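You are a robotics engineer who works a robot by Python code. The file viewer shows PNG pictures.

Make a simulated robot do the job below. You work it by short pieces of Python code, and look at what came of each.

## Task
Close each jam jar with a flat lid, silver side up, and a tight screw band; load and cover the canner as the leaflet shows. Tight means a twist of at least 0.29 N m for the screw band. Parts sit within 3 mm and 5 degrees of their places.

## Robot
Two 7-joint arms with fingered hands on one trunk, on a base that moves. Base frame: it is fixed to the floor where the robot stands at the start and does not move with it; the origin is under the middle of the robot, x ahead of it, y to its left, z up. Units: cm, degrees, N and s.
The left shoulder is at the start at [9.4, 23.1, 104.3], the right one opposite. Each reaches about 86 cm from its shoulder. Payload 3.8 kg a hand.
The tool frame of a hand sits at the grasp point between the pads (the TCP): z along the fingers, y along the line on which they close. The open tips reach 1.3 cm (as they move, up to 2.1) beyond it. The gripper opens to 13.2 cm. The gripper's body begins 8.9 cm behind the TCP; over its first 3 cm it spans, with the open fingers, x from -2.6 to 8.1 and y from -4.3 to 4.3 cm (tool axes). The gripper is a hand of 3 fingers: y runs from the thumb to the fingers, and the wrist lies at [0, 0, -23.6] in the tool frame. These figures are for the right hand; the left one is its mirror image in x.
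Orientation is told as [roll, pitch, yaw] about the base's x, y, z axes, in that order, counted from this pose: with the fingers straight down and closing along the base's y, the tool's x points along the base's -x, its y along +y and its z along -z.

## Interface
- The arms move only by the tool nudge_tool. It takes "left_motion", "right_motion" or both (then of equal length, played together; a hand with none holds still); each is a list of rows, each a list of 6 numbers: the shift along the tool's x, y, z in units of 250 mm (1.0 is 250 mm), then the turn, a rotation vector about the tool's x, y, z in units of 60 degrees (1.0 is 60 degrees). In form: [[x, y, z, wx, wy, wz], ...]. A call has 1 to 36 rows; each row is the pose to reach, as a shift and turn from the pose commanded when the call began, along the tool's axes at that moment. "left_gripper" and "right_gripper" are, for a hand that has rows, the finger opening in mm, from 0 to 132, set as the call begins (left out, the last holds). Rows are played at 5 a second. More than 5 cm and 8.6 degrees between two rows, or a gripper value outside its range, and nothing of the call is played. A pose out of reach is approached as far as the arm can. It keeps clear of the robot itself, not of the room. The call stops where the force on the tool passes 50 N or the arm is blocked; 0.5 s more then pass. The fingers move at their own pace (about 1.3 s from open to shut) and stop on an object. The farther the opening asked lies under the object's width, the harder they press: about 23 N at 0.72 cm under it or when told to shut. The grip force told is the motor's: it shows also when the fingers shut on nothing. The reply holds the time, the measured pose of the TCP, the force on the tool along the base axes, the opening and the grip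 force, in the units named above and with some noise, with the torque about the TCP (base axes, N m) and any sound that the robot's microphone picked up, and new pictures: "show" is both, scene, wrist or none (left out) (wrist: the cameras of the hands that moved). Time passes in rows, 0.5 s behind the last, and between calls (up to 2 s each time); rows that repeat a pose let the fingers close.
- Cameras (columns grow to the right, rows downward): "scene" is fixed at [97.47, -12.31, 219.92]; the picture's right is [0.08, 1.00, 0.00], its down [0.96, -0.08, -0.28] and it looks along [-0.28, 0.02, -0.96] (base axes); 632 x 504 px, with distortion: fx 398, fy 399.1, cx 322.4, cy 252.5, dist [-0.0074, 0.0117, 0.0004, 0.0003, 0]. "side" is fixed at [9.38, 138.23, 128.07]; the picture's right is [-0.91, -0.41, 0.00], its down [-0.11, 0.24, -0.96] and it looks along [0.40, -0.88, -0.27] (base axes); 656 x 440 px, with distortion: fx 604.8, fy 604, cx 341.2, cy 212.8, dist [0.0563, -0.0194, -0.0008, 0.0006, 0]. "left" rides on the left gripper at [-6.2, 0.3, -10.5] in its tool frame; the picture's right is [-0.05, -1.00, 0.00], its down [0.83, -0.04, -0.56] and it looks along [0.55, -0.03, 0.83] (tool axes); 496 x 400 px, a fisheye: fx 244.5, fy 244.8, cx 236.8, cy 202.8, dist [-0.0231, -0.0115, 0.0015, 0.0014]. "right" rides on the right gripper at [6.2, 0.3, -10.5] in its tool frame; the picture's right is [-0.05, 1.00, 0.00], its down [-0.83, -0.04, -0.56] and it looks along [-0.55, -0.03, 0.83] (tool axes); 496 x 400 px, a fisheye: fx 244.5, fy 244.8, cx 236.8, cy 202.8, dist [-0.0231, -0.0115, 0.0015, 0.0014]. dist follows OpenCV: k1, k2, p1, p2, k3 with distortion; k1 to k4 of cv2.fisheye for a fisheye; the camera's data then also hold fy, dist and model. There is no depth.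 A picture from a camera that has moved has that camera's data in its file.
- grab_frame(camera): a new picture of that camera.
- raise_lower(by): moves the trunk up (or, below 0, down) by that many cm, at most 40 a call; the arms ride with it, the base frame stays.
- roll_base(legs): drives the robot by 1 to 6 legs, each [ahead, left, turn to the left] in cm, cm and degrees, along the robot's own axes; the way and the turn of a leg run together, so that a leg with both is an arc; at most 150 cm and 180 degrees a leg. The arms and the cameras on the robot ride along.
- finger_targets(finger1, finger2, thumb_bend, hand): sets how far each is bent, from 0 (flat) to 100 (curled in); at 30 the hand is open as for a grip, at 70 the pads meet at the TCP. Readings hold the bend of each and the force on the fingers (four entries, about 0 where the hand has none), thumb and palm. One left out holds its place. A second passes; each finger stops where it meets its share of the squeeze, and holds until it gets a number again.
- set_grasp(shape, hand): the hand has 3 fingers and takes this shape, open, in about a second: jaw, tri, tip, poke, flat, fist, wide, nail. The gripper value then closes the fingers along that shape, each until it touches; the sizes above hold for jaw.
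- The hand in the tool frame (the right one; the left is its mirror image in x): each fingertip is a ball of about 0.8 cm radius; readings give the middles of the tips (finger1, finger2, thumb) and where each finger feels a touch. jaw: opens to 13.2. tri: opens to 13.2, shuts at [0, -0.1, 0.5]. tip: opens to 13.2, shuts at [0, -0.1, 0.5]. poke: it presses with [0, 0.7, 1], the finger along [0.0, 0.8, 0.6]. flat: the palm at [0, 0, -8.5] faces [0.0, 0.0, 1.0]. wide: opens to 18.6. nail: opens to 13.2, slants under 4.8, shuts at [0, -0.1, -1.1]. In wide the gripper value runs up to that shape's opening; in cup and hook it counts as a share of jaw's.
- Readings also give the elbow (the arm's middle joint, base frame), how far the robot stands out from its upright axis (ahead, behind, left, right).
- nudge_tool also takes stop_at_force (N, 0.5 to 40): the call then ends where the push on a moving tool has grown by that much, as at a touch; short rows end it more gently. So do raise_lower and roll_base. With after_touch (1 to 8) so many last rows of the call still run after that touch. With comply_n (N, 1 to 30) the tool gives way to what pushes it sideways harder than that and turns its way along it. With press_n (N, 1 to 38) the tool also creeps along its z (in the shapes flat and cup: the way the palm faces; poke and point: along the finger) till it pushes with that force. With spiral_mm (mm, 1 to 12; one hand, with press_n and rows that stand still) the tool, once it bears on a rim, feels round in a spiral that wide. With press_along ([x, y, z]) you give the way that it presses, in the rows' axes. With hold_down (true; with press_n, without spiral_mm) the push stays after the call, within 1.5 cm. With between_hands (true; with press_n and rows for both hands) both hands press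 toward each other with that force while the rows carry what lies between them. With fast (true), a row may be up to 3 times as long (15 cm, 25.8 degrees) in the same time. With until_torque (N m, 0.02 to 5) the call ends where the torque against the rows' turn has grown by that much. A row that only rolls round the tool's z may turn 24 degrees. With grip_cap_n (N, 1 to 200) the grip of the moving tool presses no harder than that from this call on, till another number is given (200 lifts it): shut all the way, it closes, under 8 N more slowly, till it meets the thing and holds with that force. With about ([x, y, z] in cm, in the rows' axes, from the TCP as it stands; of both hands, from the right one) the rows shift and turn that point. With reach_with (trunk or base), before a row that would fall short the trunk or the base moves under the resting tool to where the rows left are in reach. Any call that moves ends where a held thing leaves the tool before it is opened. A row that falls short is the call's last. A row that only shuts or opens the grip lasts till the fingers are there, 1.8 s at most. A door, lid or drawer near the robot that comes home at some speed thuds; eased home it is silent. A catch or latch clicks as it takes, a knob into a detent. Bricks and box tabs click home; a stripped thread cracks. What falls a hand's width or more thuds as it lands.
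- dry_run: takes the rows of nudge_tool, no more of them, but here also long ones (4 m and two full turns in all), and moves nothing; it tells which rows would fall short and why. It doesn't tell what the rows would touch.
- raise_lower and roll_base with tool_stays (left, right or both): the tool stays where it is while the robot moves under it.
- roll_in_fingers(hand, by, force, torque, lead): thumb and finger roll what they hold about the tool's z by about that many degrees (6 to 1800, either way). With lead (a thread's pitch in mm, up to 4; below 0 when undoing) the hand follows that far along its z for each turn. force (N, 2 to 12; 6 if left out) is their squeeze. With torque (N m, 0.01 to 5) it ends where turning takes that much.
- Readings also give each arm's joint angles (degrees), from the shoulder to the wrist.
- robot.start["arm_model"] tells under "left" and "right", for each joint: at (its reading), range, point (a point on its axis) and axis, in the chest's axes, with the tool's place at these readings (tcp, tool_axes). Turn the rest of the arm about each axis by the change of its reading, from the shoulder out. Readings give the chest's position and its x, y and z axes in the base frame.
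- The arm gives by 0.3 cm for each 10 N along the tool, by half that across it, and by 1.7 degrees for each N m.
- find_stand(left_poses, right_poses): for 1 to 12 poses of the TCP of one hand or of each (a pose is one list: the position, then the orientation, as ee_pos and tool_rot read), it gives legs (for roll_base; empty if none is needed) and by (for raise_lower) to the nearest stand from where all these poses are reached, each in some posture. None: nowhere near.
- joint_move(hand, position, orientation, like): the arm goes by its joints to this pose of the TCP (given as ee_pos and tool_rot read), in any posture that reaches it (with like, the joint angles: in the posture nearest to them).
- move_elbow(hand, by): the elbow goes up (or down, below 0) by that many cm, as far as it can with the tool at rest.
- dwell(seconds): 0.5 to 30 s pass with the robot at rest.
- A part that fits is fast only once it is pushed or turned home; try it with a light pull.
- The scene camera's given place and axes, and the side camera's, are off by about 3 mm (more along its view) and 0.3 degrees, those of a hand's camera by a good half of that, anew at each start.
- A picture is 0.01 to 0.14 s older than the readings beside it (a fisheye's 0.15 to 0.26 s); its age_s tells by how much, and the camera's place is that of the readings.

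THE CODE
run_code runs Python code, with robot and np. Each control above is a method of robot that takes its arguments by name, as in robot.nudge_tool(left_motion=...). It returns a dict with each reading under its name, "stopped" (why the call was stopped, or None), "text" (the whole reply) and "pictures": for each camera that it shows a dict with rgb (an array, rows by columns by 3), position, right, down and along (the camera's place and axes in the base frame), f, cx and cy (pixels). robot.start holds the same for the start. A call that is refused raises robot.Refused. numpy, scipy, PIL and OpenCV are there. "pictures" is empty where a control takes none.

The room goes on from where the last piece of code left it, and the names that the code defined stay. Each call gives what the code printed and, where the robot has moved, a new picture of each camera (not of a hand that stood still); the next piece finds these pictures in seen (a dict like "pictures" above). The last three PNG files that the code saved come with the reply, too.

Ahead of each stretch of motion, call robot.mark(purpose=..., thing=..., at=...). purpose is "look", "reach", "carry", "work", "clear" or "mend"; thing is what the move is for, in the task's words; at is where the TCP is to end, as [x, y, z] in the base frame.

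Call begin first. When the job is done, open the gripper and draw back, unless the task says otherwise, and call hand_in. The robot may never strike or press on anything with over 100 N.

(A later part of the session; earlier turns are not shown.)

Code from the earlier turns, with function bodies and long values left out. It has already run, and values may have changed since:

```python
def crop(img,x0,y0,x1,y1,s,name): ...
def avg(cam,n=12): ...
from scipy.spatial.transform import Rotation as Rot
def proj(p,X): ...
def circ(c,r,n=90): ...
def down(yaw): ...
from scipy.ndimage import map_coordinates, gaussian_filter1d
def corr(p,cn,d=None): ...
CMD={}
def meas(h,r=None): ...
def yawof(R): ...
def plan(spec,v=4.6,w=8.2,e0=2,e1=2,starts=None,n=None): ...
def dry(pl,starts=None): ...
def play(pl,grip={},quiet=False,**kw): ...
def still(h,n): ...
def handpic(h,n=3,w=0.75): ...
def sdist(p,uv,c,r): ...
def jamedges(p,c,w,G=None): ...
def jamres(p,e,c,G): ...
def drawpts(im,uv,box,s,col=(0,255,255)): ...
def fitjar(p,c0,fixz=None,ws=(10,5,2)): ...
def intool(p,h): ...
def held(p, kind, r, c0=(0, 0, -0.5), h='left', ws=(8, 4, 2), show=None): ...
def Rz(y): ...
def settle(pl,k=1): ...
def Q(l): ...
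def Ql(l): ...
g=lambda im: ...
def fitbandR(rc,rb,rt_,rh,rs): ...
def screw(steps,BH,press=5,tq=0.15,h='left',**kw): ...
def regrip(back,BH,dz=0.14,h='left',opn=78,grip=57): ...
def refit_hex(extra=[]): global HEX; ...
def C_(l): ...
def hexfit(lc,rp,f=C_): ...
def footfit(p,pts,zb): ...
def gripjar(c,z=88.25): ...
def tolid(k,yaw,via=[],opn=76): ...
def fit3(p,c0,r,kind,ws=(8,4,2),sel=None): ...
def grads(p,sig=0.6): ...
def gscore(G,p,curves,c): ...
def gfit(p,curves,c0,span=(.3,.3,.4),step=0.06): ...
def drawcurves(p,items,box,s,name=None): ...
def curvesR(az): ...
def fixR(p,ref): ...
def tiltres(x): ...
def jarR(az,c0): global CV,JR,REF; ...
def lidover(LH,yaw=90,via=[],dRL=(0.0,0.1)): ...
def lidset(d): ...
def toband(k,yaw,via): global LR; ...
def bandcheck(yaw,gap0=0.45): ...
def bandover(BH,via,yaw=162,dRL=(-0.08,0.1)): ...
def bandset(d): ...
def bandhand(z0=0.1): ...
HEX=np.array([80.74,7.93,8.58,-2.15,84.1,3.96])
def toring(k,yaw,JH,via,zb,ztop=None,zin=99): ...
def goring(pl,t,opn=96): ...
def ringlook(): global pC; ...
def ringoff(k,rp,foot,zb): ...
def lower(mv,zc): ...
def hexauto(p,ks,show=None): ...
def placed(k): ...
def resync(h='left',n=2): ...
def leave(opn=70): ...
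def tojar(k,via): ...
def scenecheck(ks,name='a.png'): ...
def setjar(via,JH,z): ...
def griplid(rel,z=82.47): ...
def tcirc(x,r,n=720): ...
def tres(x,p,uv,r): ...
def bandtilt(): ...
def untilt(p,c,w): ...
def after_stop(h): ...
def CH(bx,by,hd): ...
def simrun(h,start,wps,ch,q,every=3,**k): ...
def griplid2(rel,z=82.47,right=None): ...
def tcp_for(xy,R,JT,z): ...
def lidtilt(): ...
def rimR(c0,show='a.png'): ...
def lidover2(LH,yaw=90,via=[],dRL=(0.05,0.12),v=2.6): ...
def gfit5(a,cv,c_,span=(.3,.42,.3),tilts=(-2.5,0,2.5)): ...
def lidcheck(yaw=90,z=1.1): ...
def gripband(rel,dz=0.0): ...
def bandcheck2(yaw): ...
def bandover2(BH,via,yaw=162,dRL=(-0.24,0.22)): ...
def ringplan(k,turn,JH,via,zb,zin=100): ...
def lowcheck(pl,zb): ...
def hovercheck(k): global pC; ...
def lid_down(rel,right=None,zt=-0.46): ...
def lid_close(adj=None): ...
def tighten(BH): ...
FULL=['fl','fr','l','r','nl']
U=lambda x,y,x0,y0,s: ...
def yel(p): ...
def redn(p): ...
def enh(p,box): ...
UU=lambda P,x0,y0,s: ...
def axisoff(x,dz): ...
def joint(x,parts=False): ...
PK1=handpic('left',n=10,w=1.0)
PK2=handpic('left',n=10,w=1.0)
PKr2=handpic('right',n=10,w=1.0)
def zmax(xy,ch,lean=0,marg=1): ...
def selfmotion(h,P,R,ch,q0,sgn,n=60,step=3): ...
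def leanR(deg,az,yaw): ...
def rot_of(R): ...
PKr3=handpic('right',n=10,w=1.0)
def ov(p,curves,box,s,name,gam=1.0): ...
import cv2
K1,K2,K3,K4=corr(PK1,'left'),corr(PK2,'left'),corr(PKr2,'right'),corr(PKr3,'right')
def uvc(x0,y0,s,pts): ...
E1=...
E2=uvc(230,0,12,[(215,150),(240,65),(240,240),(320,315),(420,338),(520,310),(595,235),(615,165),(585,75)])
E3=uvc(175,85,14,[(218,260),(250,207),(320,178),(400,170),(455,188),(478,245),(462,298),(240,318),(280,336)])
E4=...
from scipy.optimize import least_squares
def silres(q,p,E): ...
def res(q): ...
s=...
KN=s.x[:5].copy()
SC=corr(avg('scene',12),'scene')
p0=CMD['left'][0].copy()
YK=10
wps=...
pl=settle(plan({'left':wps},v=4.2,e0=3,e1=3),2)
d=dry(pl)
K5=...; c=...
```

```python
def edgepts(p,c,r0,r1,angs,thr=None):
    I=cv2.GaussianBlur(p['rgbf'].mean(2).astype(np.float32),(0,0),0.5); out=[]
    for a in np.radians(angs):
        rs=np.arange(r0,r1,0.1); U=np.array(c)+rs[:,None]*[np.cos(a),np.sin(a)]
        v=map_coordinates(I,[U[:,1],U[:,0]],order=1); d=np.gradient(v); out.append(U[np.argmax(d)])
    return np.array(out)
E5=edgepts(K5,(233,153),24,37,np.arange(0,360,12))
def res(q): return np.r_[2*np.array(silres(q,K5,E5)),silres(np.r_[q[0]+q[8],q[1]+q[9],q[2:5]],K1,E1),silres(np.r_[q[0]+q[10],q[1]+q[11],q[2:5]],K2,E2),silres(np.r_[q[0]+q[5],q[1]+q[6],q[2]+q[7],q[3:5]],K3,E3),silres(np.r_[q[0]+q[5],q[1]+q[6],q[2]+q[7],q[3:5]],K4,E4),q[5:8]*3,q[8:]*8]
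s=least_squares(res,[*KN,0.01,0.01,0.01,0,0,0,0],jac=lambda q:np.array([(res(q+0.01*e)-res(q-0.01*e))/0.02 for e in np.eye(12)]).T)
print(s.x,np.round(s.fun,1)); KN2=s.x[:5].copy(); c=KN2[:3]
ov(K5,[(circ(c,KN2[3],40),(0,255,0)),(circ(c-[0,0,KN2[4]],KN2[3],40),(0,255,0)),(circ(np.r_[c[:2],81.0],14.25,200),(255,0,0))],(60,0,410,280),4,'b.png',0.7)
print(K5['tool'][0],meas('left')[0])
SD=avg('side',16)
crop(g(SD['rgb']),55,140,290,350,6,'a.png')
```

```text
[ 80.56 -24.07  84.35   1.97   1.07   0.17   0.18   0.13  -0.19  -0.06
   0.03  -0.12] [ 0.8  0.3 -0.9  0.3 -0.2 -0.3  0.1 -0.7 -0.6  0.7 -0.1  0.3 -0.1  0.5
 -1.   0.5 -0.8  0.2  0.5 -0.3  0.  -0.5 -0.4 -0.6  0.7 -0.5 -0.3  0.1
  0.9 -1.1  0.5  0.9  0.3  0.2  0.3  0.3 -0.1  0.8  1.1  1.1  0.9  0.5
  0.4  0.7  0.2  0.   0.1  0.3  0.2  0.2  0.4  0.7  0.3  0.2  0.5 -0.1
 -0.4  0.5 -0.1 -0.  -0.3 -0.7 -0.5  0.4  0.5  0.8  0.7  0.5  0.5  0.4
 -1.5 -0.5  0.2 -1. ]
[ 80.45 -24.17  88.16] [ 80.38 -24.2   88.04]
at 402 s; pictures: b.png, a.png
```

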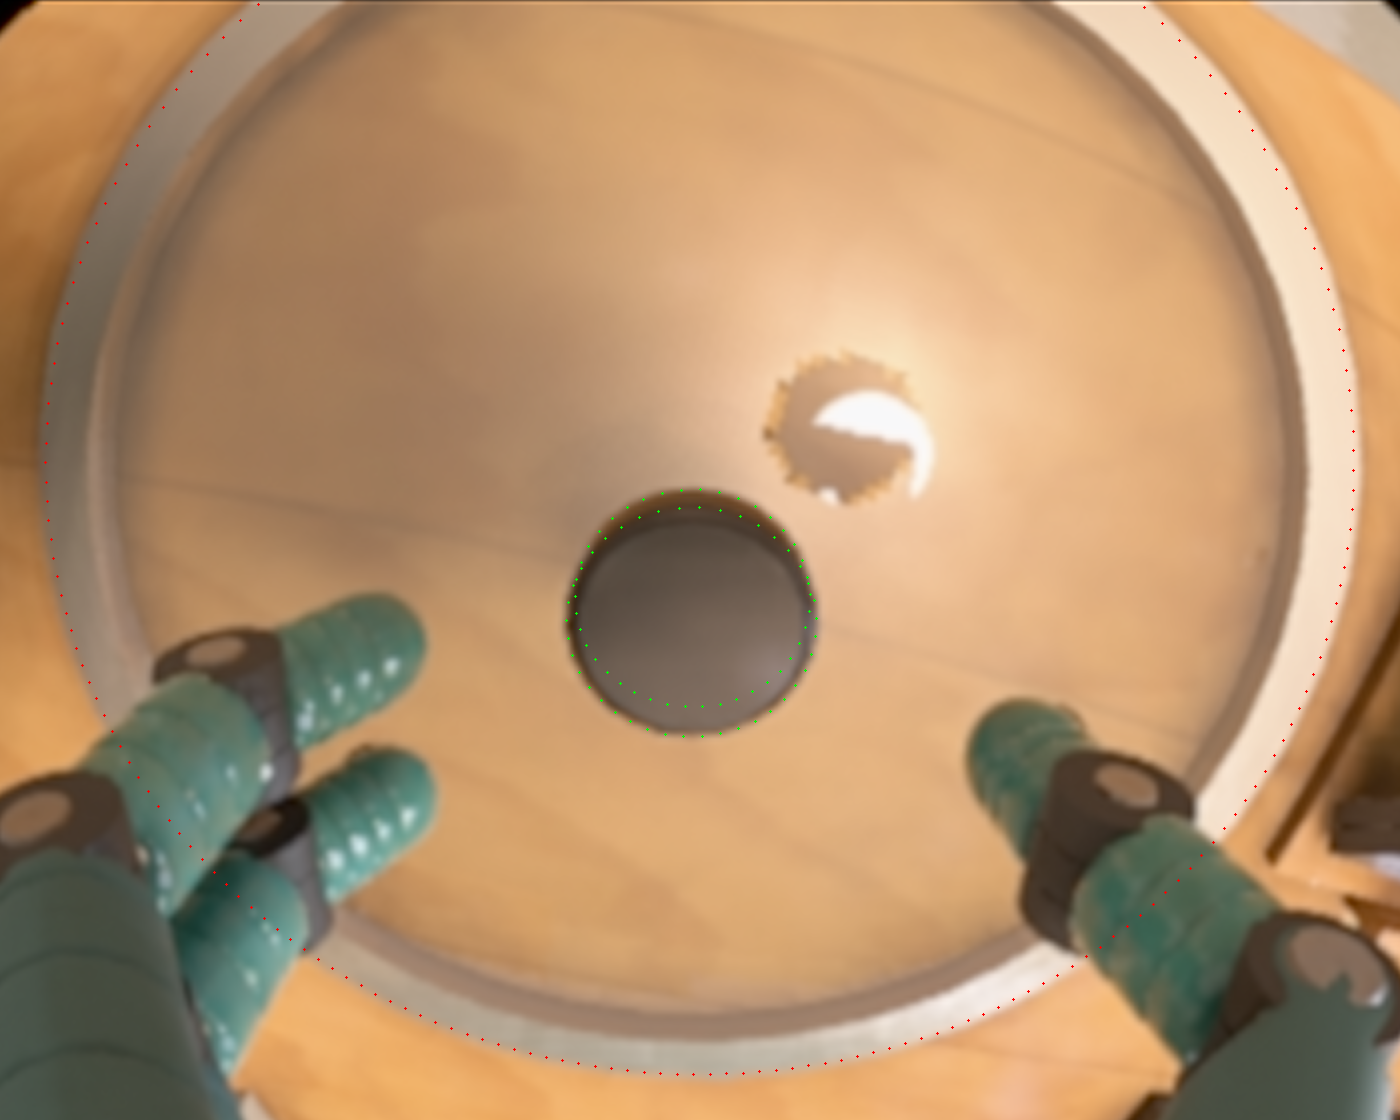

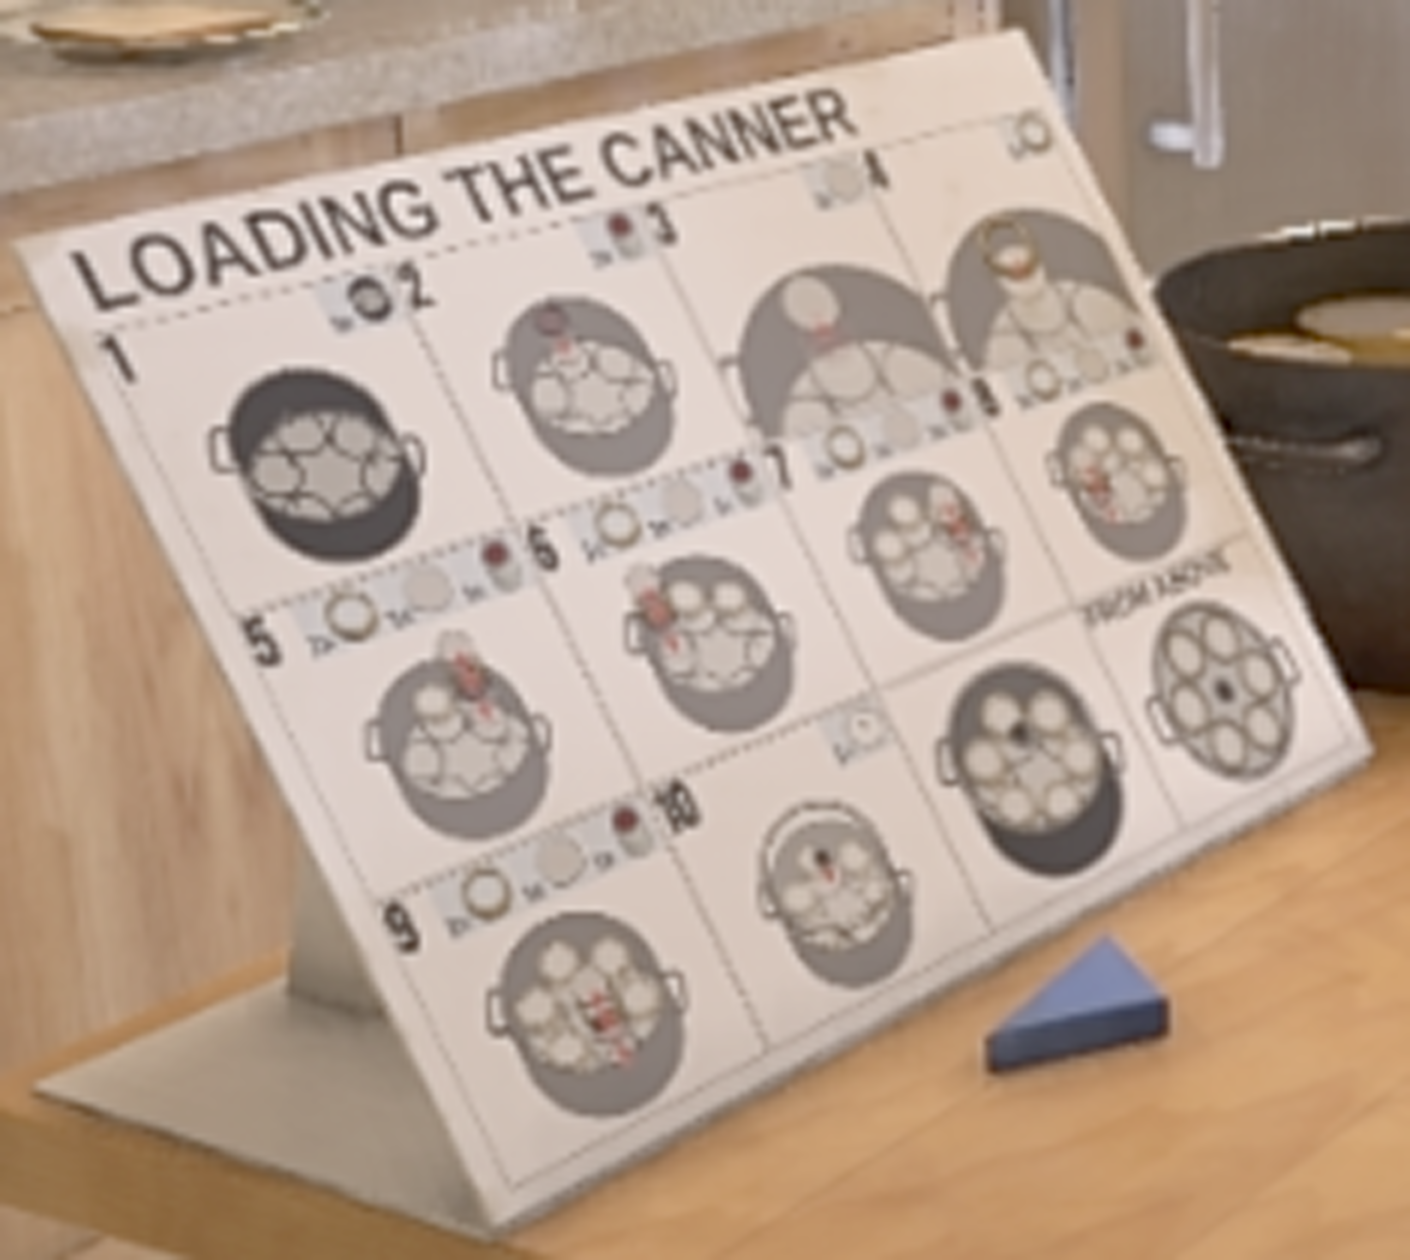

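```python
robot.mark(purpose='reach',thing='canner cover',at=[80.56,-24.17,83.85])
T=np.array([80.56,-24.17,83.88])
pl=plan({'left':[(T+[0,0,1.5],down(YK),1),(T,down(YK))]},v=2.0,e0=1,e1=2)
for (p,R) in pl['left']: print(p.round(2))
r=play(pl,grip={'left':56})
r=play({'left':still('left',3)},grip={'left':24})
PK6=handpic('left',n=12,w=0.8); K6=corr(PK6,'left'); c=KN2[:3]
ov(K6,[(circ(c,KN2[3],40),(0,255,0)),(circ(c-[0,0,KN2[4]],KN2[3],40),(0,255,0)),(circ(np.r_[c[:2],81.0],14.3,200),(255,0,0))],(0,0,496,330),3,'b.png',0.7)
PR6=handpic('right',n=12,w=0.8); crop(g(PR6['rgb']),160,70,250,160,12,'a.png')
```

```text
[ 80.47 -24.17  87.34]
[ 80.54 -24.17  85.61]
[ 80.56 -24.17  84.46]
[ 80.56 -24.17  83.88]
t 403.7 stopped: None
  L [ 80.74 -24.22  83.73] [0.0, 0.1, 10.4] err [ 0.18 -0.05 -0.15] [-0.   0.1  0.4] F [0.4, -0.2, 0.9] T [0.01, -0.01, -0.04]
    open 5.52 grip 0.1 ff [0.0, 0.0] [0.0, 0.0] tips [[-1.23, 3.59, 0.56], [1.16, 3.62, 0.59], [0.06, -3.56, 0.49]] q [112, 86, -93, 105, -81, 74, -18] elb [64, 0, 115]
   * left joints allow a turn about the tool's z of : [150.0, -190.0]
t 405.6 stopped: None
  L [ 80.77 -24.19  83.73] [-0.2, 0.1, 10.4] err [ 0.17 -0.01 -0.11] [-0.2  0.1  0.4] F [1.0, 0.0, -1.6] T [-0.07, 0.01, -0.07]
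    open 3.14 grip 23.0 ff [9.1, 8.8] [19.9, 0.0] tips [[-1.2, 2.35, 0.43], [1.21, 2.28, 0.51], [-0.01, -2.29, 0.36]] q [112, 86, -92, 105, -81, 74, -18] elb [65, 0, 115]
   * left_mean force : [-0.36, 0.31, 0.0]
   * left_touch : [[-1.04, 2.06, 0.08], [0.93, 2.0, 0.07], [0.05, -1.76, 0.25]]
   * right_mean force : [-0.04, -0.03, 0.06]
   * left joints allow a turn about the tool's z of : [150.0, -190.0]
at 406 s; pictures: scene, left, side, b.png, a.png
```

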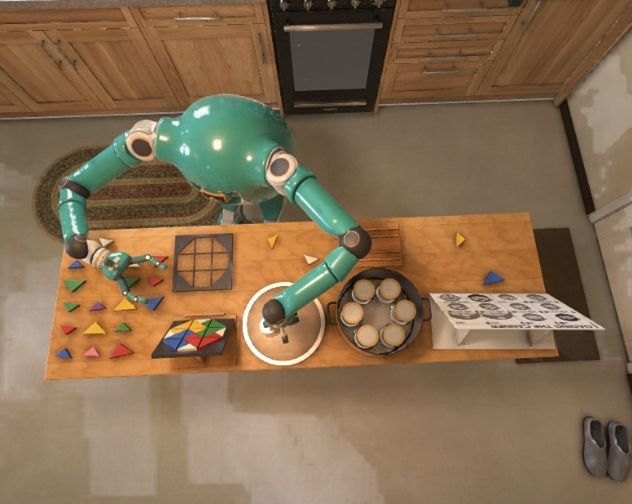

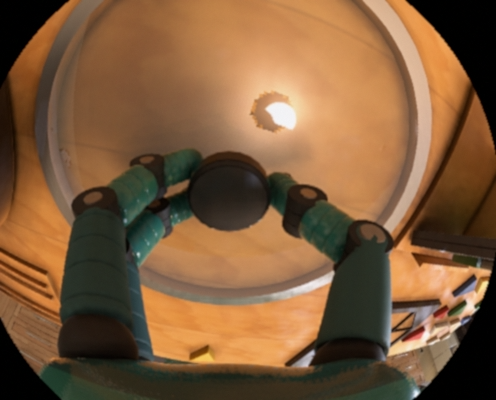

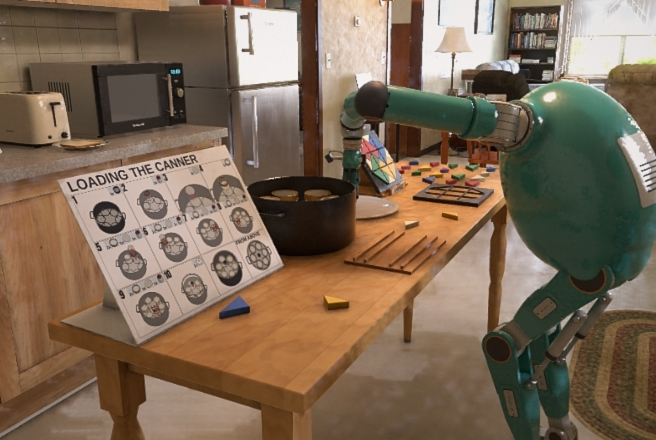

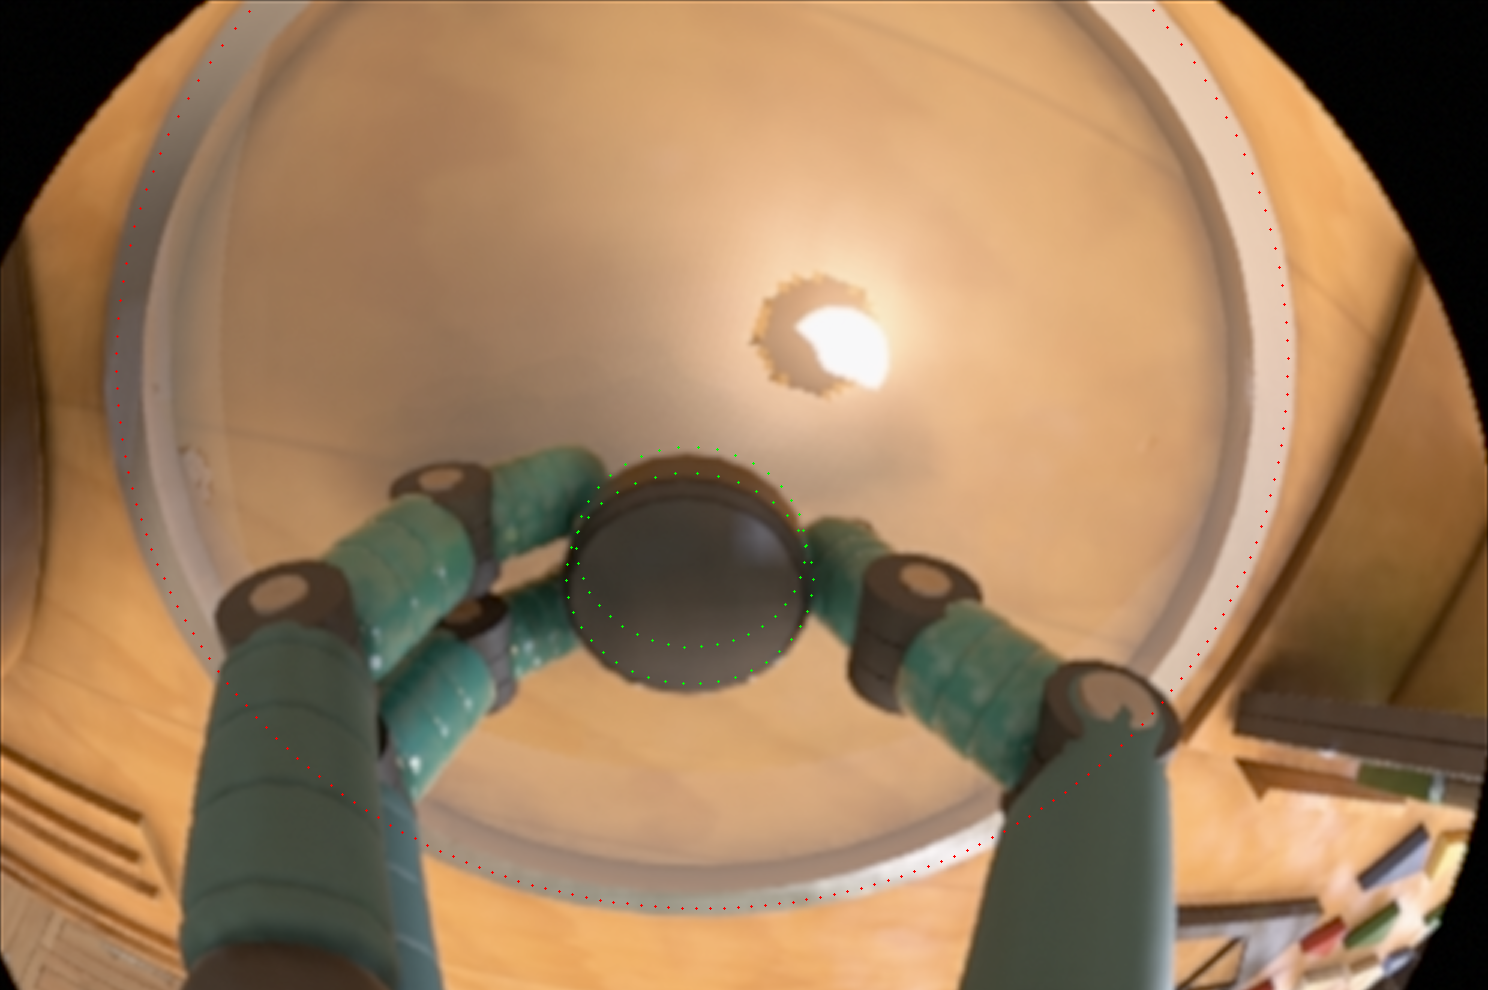

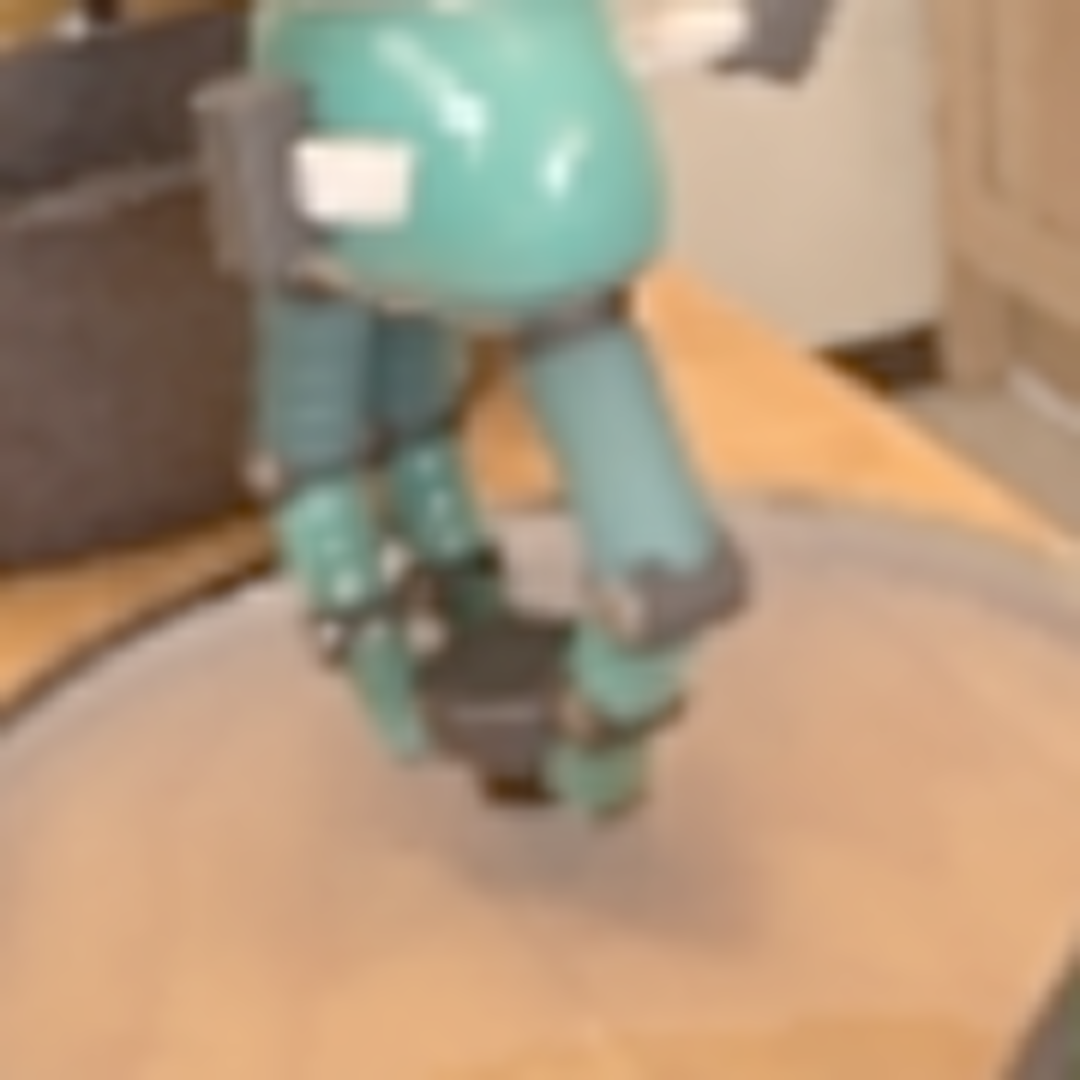

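```python
def tcir(q,r,a):
    a=np.radians(a); P=np.stack([r*np.cos(a),r*np.sin(a),0*a],1)
    if len(q)>3: P=P@Rot.from_rotvec(np.radians([q[3],q[4],0])).as_matrix().T
    return P+np.array(q[:3])
def edges(p,q,r,angs,w=5,blur=0.7,minv=2.0):
    im=cv2.GaussianBlur(np.log(p['rgbf']+15).astype(np.float32),(0,0),blur)*100
    U=proj(p,tcir(q,r,angs)); N=proj(p,tcir(q,r+0.2,angs))-U; N/=np.linalg.norm(N,axis=1)[:,None]; out=[]
    H,W=im.shape[:2]
    for a,u,n in zip(angs,U,N):
        if not(w+2<u[0]<W-w-3 and w+2<u[1]<H-w-3): continue
        ts=np.arange(-w,w+.01,0.1); V=u+ts[:,None]*n
        v=np.stack([map_coordinates(im[...,c],[V[:,1],V[:,0]],order=1) for c in range(3)],1); d=np.linalg.norm(v[10:]-v[:-10],axis=1); i=np.argmax(d)
        if d[i]>minv and 2<i<len(d)-3: out.append((a,*(u+ts[i+5]*n)))
    return np.array(out)
def cirres(p,q,r,E):
    U=proj(p,tcir(q,r,np.arange(0,360.1,0.5))); out=[]
    for a,u,v in E:
        i=np.argmin(np.linalg.norm(U[:-1]-[u,v],axis=1)); T=U[i+1]-U[i]; T/=np.linalg.norm(T); out.append(T[0]*(v-U[i,1])-T[1]*(u-U[i,0]))
    return np.array(out)
def nj(f,h=0.01): return lambda q:np.array([(f(q+h*e)-f(q-h*e))/(2*h) for e in np.eye(len(q))]).T
q0=[80.56,-24.1,81.1]
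A5=np.r_[np.arange(-110,-20,3),np.arange(40,130,3),np.arange(160,215,3)].astype(float)
A6=np.r_[np.arange(-100,-20,3),np.arange(40,115,3),np.arange(165,215,3)].astype(float)
e5=edges(K5,q0,14.35,A5,4); e6=edges(K6,q0,14.4,A6,4); eS=edges(SC,q0,14.3,np.arange(0,360,4.),2)
f=lambda x:np.r_[cirres(K5,x[:3],x[3],e5),cirres(K6,[x[4],x[5],x[2]],x[3],e6),cirres(SC,[x[6],x[7],x[2]],x[3],eS)]
s=least_squares(f,[*q0,14.35,*q0[:2],*q0[:2]],jac=nj(f),loss='soft_l1',f_scale=0.5); print(s.x,np.median(abs(s.fun)),len(e5),len(e6),len(eS))
RC_=s.x[3]; 
f=lambda x:cirres(K6,x,RC_,e6); s6=least_squares(f,[*q0,0,0],jac=nj(f),loss='soft_l1',f_scale=0.5); print('5dof',s6.x,'tool',K6['tool'][0]); print(np.round(s6.fun,1))
ov(K6,[(tcir(s6.x,RC_,e6[:,0]),(255,0,0))],(0,0,496,330),3,'b.png',0.7)
# canner rim from the scene picture now
SC2=corr(avg('scene',16),'scene')
ov(SC2,[(circ(np.r_[HEX[:2],93.2],13.85,120),(0,255,0))],(320,255,440,365),10,'a.png',0.6)
```

```text
[ 80.68 -24.03  81.39  14.2   80.67 -23.97  80.62 -23.97] 0.4213897069161304 71 63 90
5dof [ 80.59 -24.03  81.45   0.26  -0.22] tool [ 80.63 -24.21  83.8 ]
[-2.9  0.   0.3  0.3 -0.1  0.1  0.2 -0.1 -0.   0.4  0.3 -0.2 -0.2  0.2
  0.2 -0.2  0.  -0.1  0.  -0.2 -0.1 -0.  -0.1  0.2  0.   0.2 -0.2 -0.2
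  0.4 -0.3 -0.2  0.2  0.2 -0.   0.4 -0.6 -0.1  0.2 -0.1  0.1 -0.1  0.
 -0.2 -0.2  0.2  0.  -0.1  0.5  0.2  0.3 -0.3 -0.   0.2  0.4 -0.1 -0.3
 -0.2  0.  -0.3 -0.4 -0.3  0.2  0.3]
at 406 s; pictures: b.png, a.png
```

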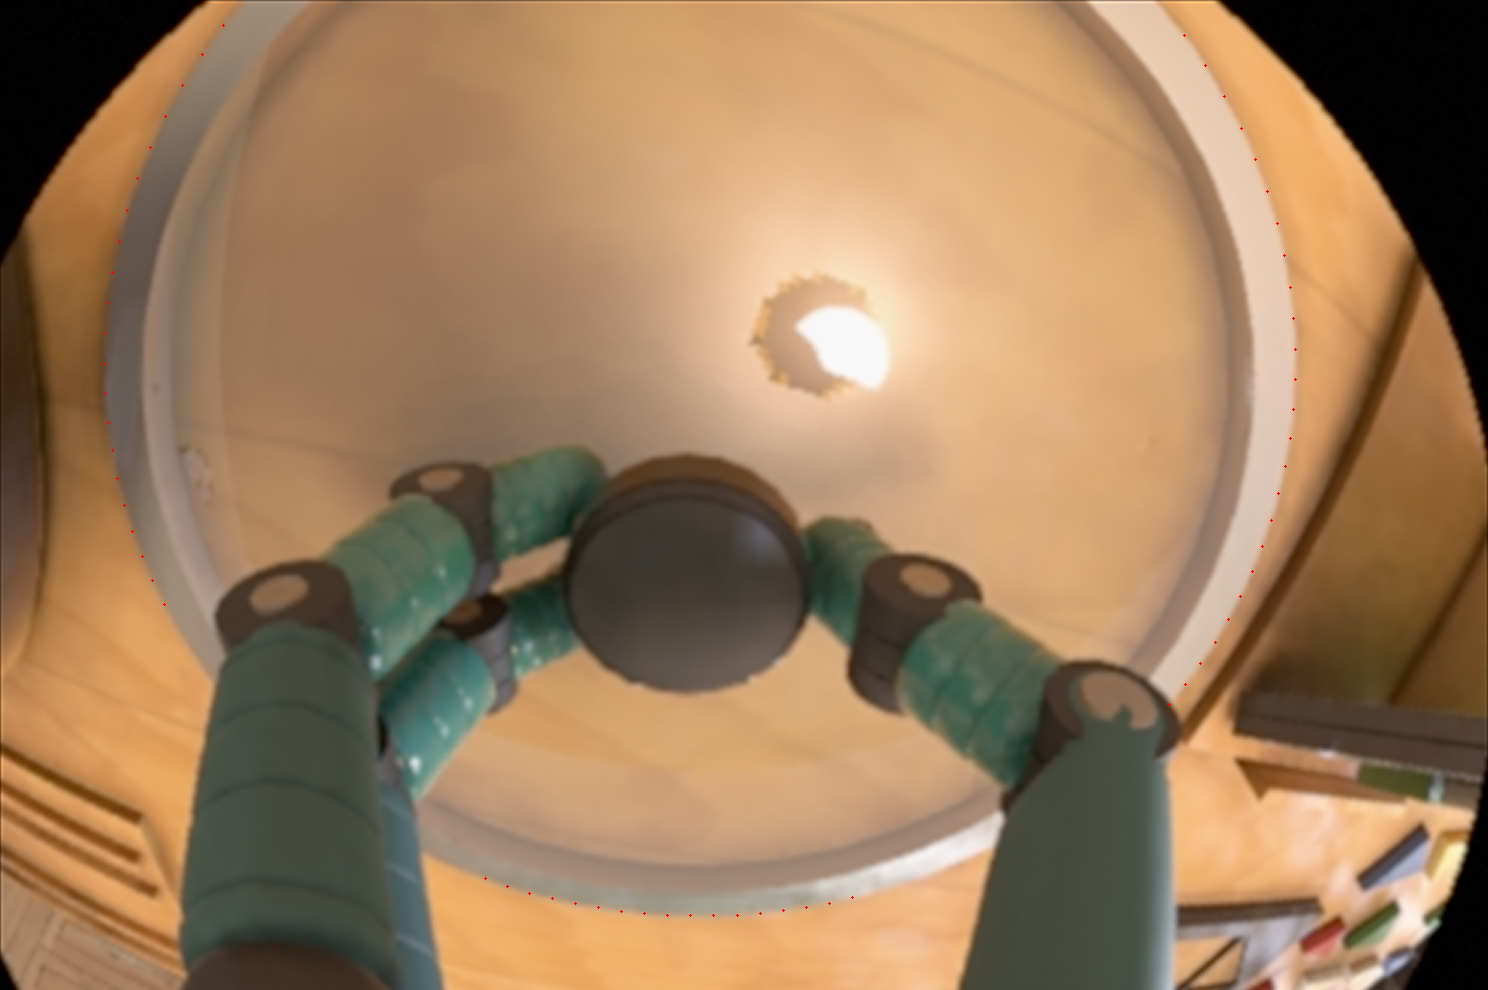

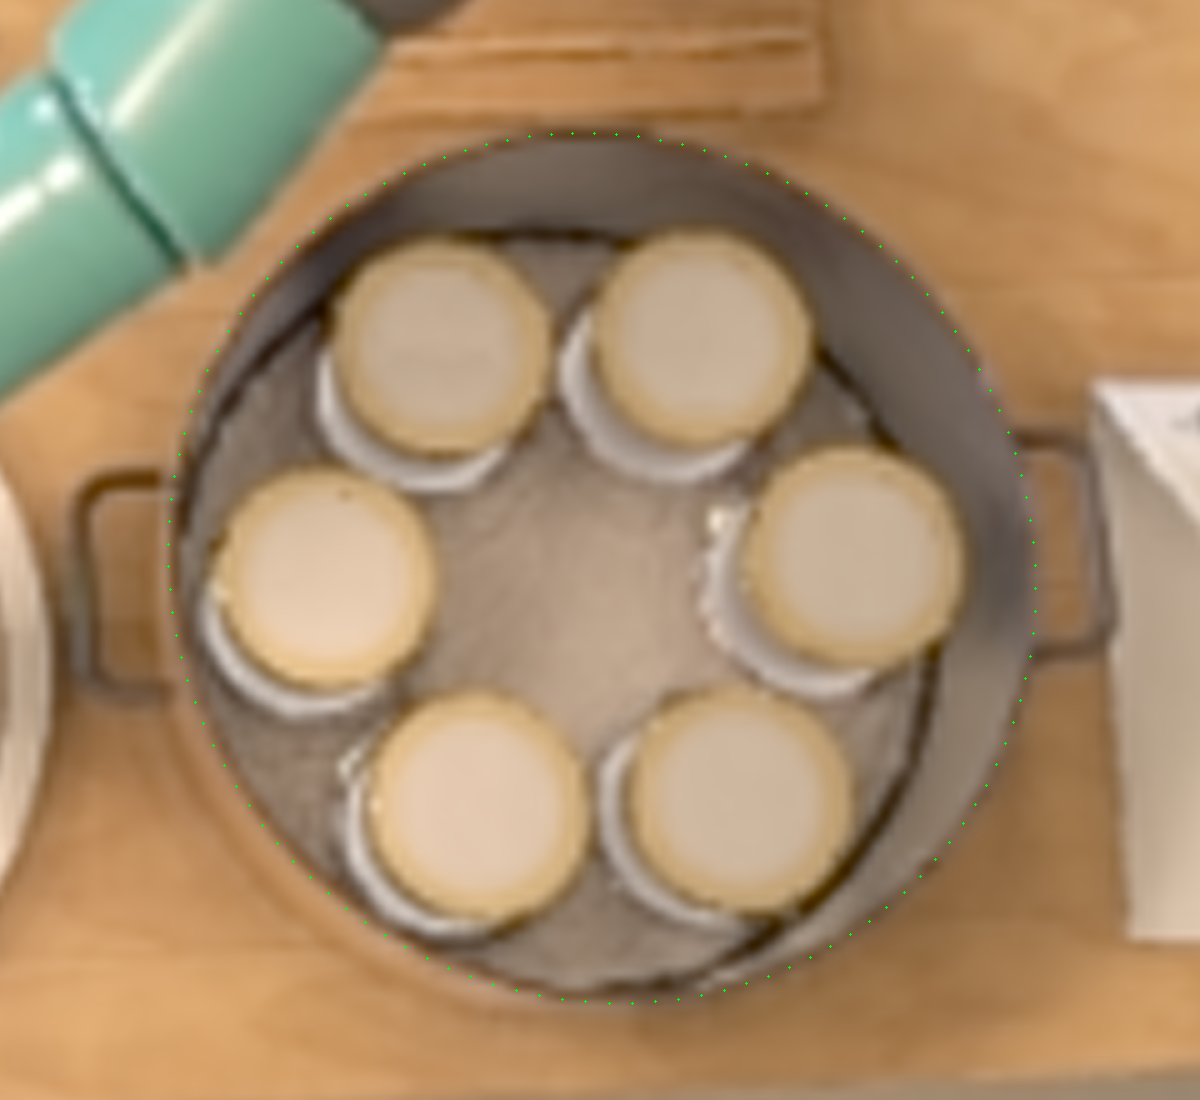

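```python
p0=CMD['left'][0].copy(); print(p0)
Rk=down(YK)
full=plan({'left':[([p0[0],p0[1]-0.5,100.3],Rk,0.5),([80.75,7.8,100.3],Rk,2),([80.75,7.8,95],Rk)]},v=3.5)
d=dry(full); print(d)
if d.startswith('every row'):
    robot.mark(purpose='carry',thing='canner cover',at=[80.78,7.75,95.8])
    zs=np.cumsum([0.3,0.6,1.0,1.5,2.0,2.3,2.4,2.3,1.9,1.3,0.7,0.2]); zs*= (100.3-p0[2])/zs[-1]
    pl={'left':[(p0+[0,-0.5*min(1,max(0,z-0.8)/5),z],Rk) for z in zs]}; pl=settle(pl,2)
    r=play(pl)
    PK7=handpic('left',n=12,w=0.8); K7=corr(PK7,'left'); P_=K7['tool'][0]
    q=[*(P_+[-0.04,0.18,-2.4]),0,0]
    for w in (10,4):
        e7=edges(K7,q,RC_,A6,w); f=lambda x:cirres(K7,x,RC_,e7); s7=least_squares(f,q,jac=nj(f),loss='soft_l1',f_scale=0.5); q=s7.x
    print('cover - tcp',q[:3]-P_,'tilt',q[3:],np.median(abs(s7.fun)))
    ov(K7,[(tcir(q,RC_,e7[:,0]),(255,0,0))],(0,0,496,330),3,'b.png',0.7)
```

```text
[ 80.63 -24.18  83.82]
every row is in reach
left fingertips at the last pose, as now bent (base frame): [[81.4, 10.3, 94.6], [79.1, 9.8, 94.6], [81.1, 5.5, 94.8]]
t 409.1 stopped: None
  L [ 80.55 -24.74 100.34] [-0.1, -0.1, 10.2] err [-0.08 -0.06  0.04] [-0.1 -0.1  0.2] F [0.8, 0.3, -7.5] T [-0.03, -0.01, 0.01]
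    open 3.08 grip 22.6 ff [8.4, 8.1] [18.5, 0.1] tips [[-1.18, 2.24, 0.57], [1.18, 2.1, 0.53], [-0.01, -2.29, 0.36]] q [128, 87, -86, 99, -70, 96, -20] elb [63, -1, 120]
   * left_mean force : [-0.06, -0.18, -7.0]
   * left_touch : [[-0.91, 1.99, -0.01], [0.83, 1.85, -0.03], [0.06, -1.71, 0.22]]
   * right_mean force : [0.18, 0.04, -0.21]
   * left joints allow a turn about the tool's z of : [150.0, -190.0]
cover - tcp [ 0.31  4.17 -2.76] tilt [-15.75   0.03] 0.870158444472838
at 409 s; pictures: scene, left, side, b.png
```

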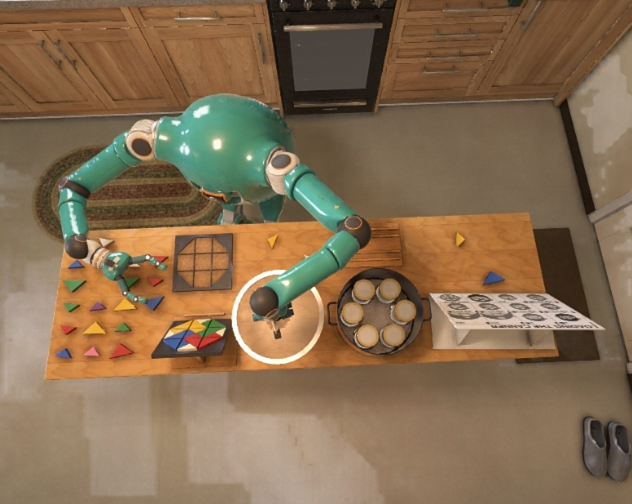

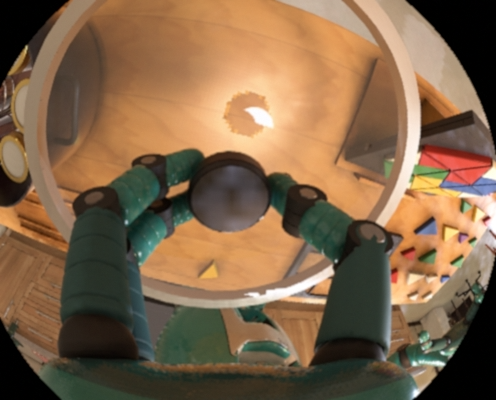

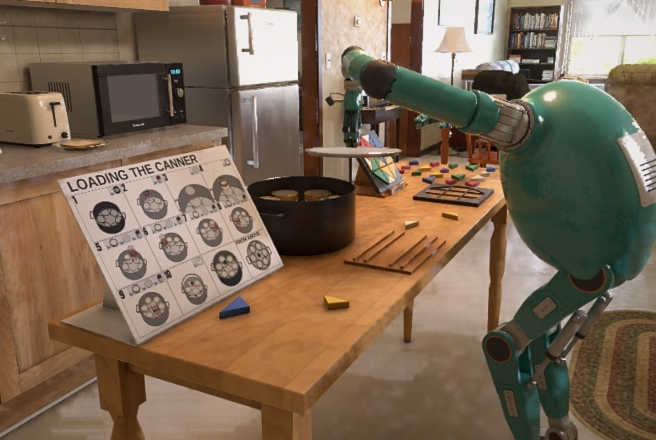

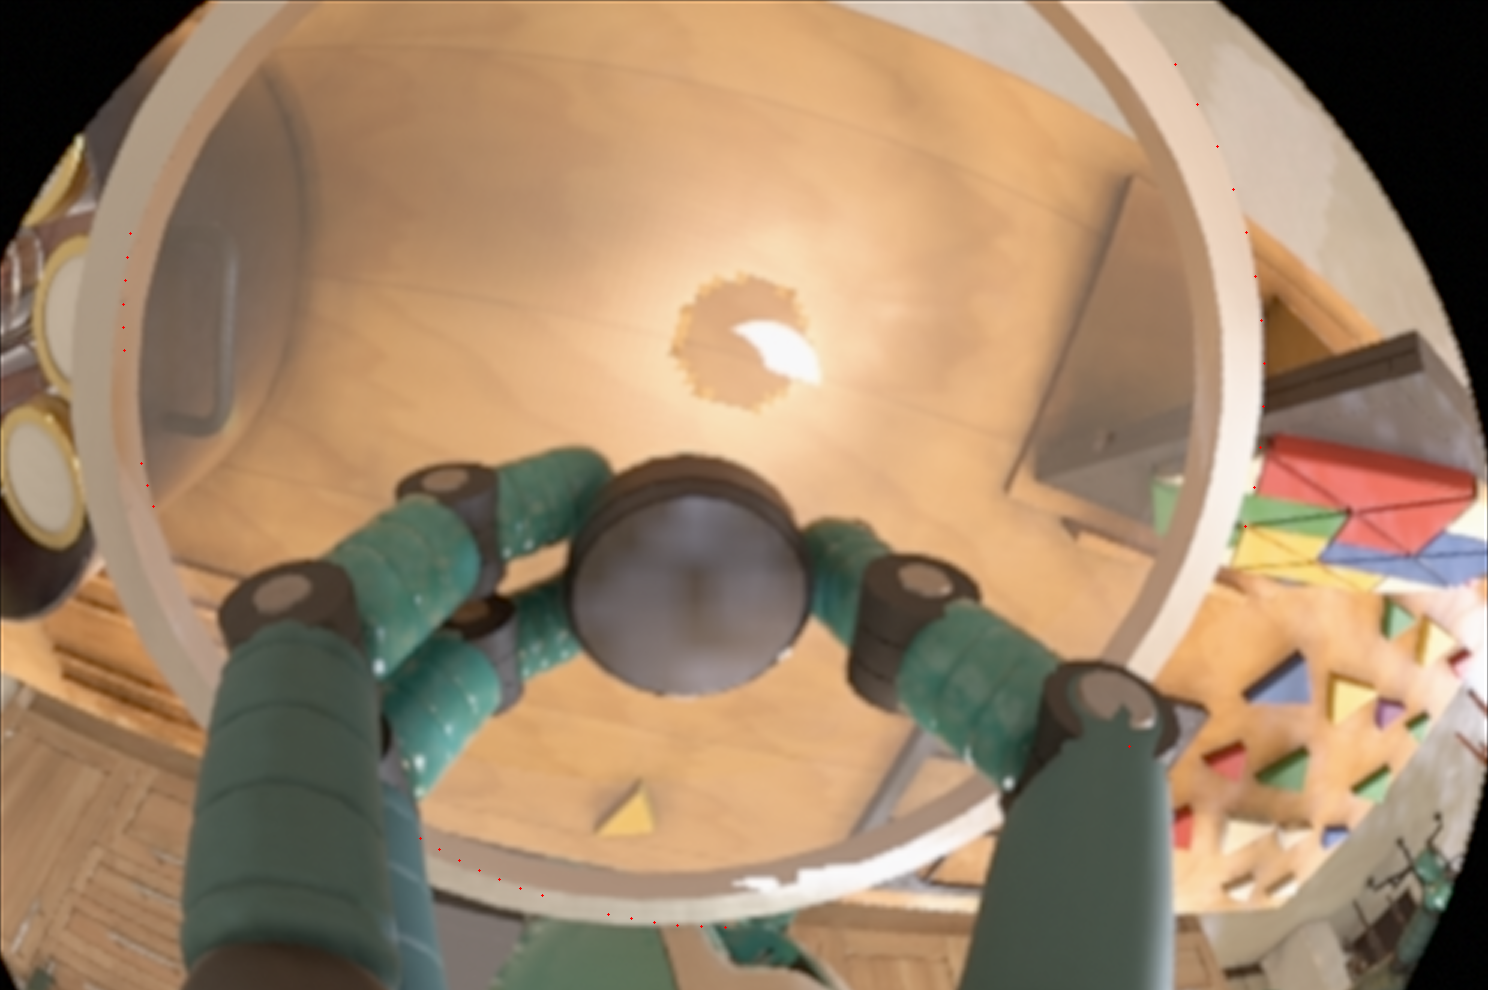

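```python
M=uvc(0,0,3,[(205,10),(120,165),(75,330),(110,600),(170,700),(1245,215),(1265,360),(1258,480),(1220,570),(1160,670),(440,865),(560,912),(700,925),(850,900),(990,835)])
EM=np.c_[np.zeros(len(M)),M]
q=[*(P_+[0,0.4,-2.4]),4,0]
f=lambda x:cirres(K7,x,RC_,EM); s7=least_squares(f,q,jac=nj(f),loss='soft_l1',f_scale=0.5); q=s7.x; print(q[:3]-P_,q[3:],np.round(s7.fun,1))
def coverfit(K,q,ws=(2.5,2),A=A6):
    for w in ws:
        e=edges(K,q,RC_,A,w); f=lambda x:cirres(K,x,RC_,e); s=least_squares(f,q,jac=nj(f),loss='soft_l1',f_scale=0.3); q=s.x
    print('cover',q[:3],'- tcp',q[:3]-K['tool'][0],'tilt',q[3:],len(e),np.median(abs(s.fun))); return q,e
q7,e7=coverfit(K7,q)
ov(K7,[(tcir(q7,RC_,e7[:,0]),(255,0,0))],(0,0,496,330),3,'b.png',0.7)
SD7=corr(avg('side',12),'side'); R7=corr(handpic('right',n=12,w=0.8),'right')
ov(SD7,[(tcir(q7,RC_,np.arange(0,360,4.)),(255,0,0))],(295,125,415,200),10,'a.png',0.8)
ov(R7,[(tcir(q7,RC_,np.arange(0,360,4.)),(255,0,0))],(100,10,280,110),8,'c.png',0.8)
```

```text
[-0.44  0.26 -2.11] [4.99 0.48] [ 1.9 -2.  -1.4  1.7  1.5  0.  -0.1  2.1 -0.5 -1.4 -8.  -2.6  0.1  1.3
  0.8]
cover [ 80.45 -24.35  97.95] - tcp [-0.15  0.4  -2.22] tilt [4.61 1.47] 60 0.21500121482573797
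at 409 s; pictures: b.png, a.png, c.png
```

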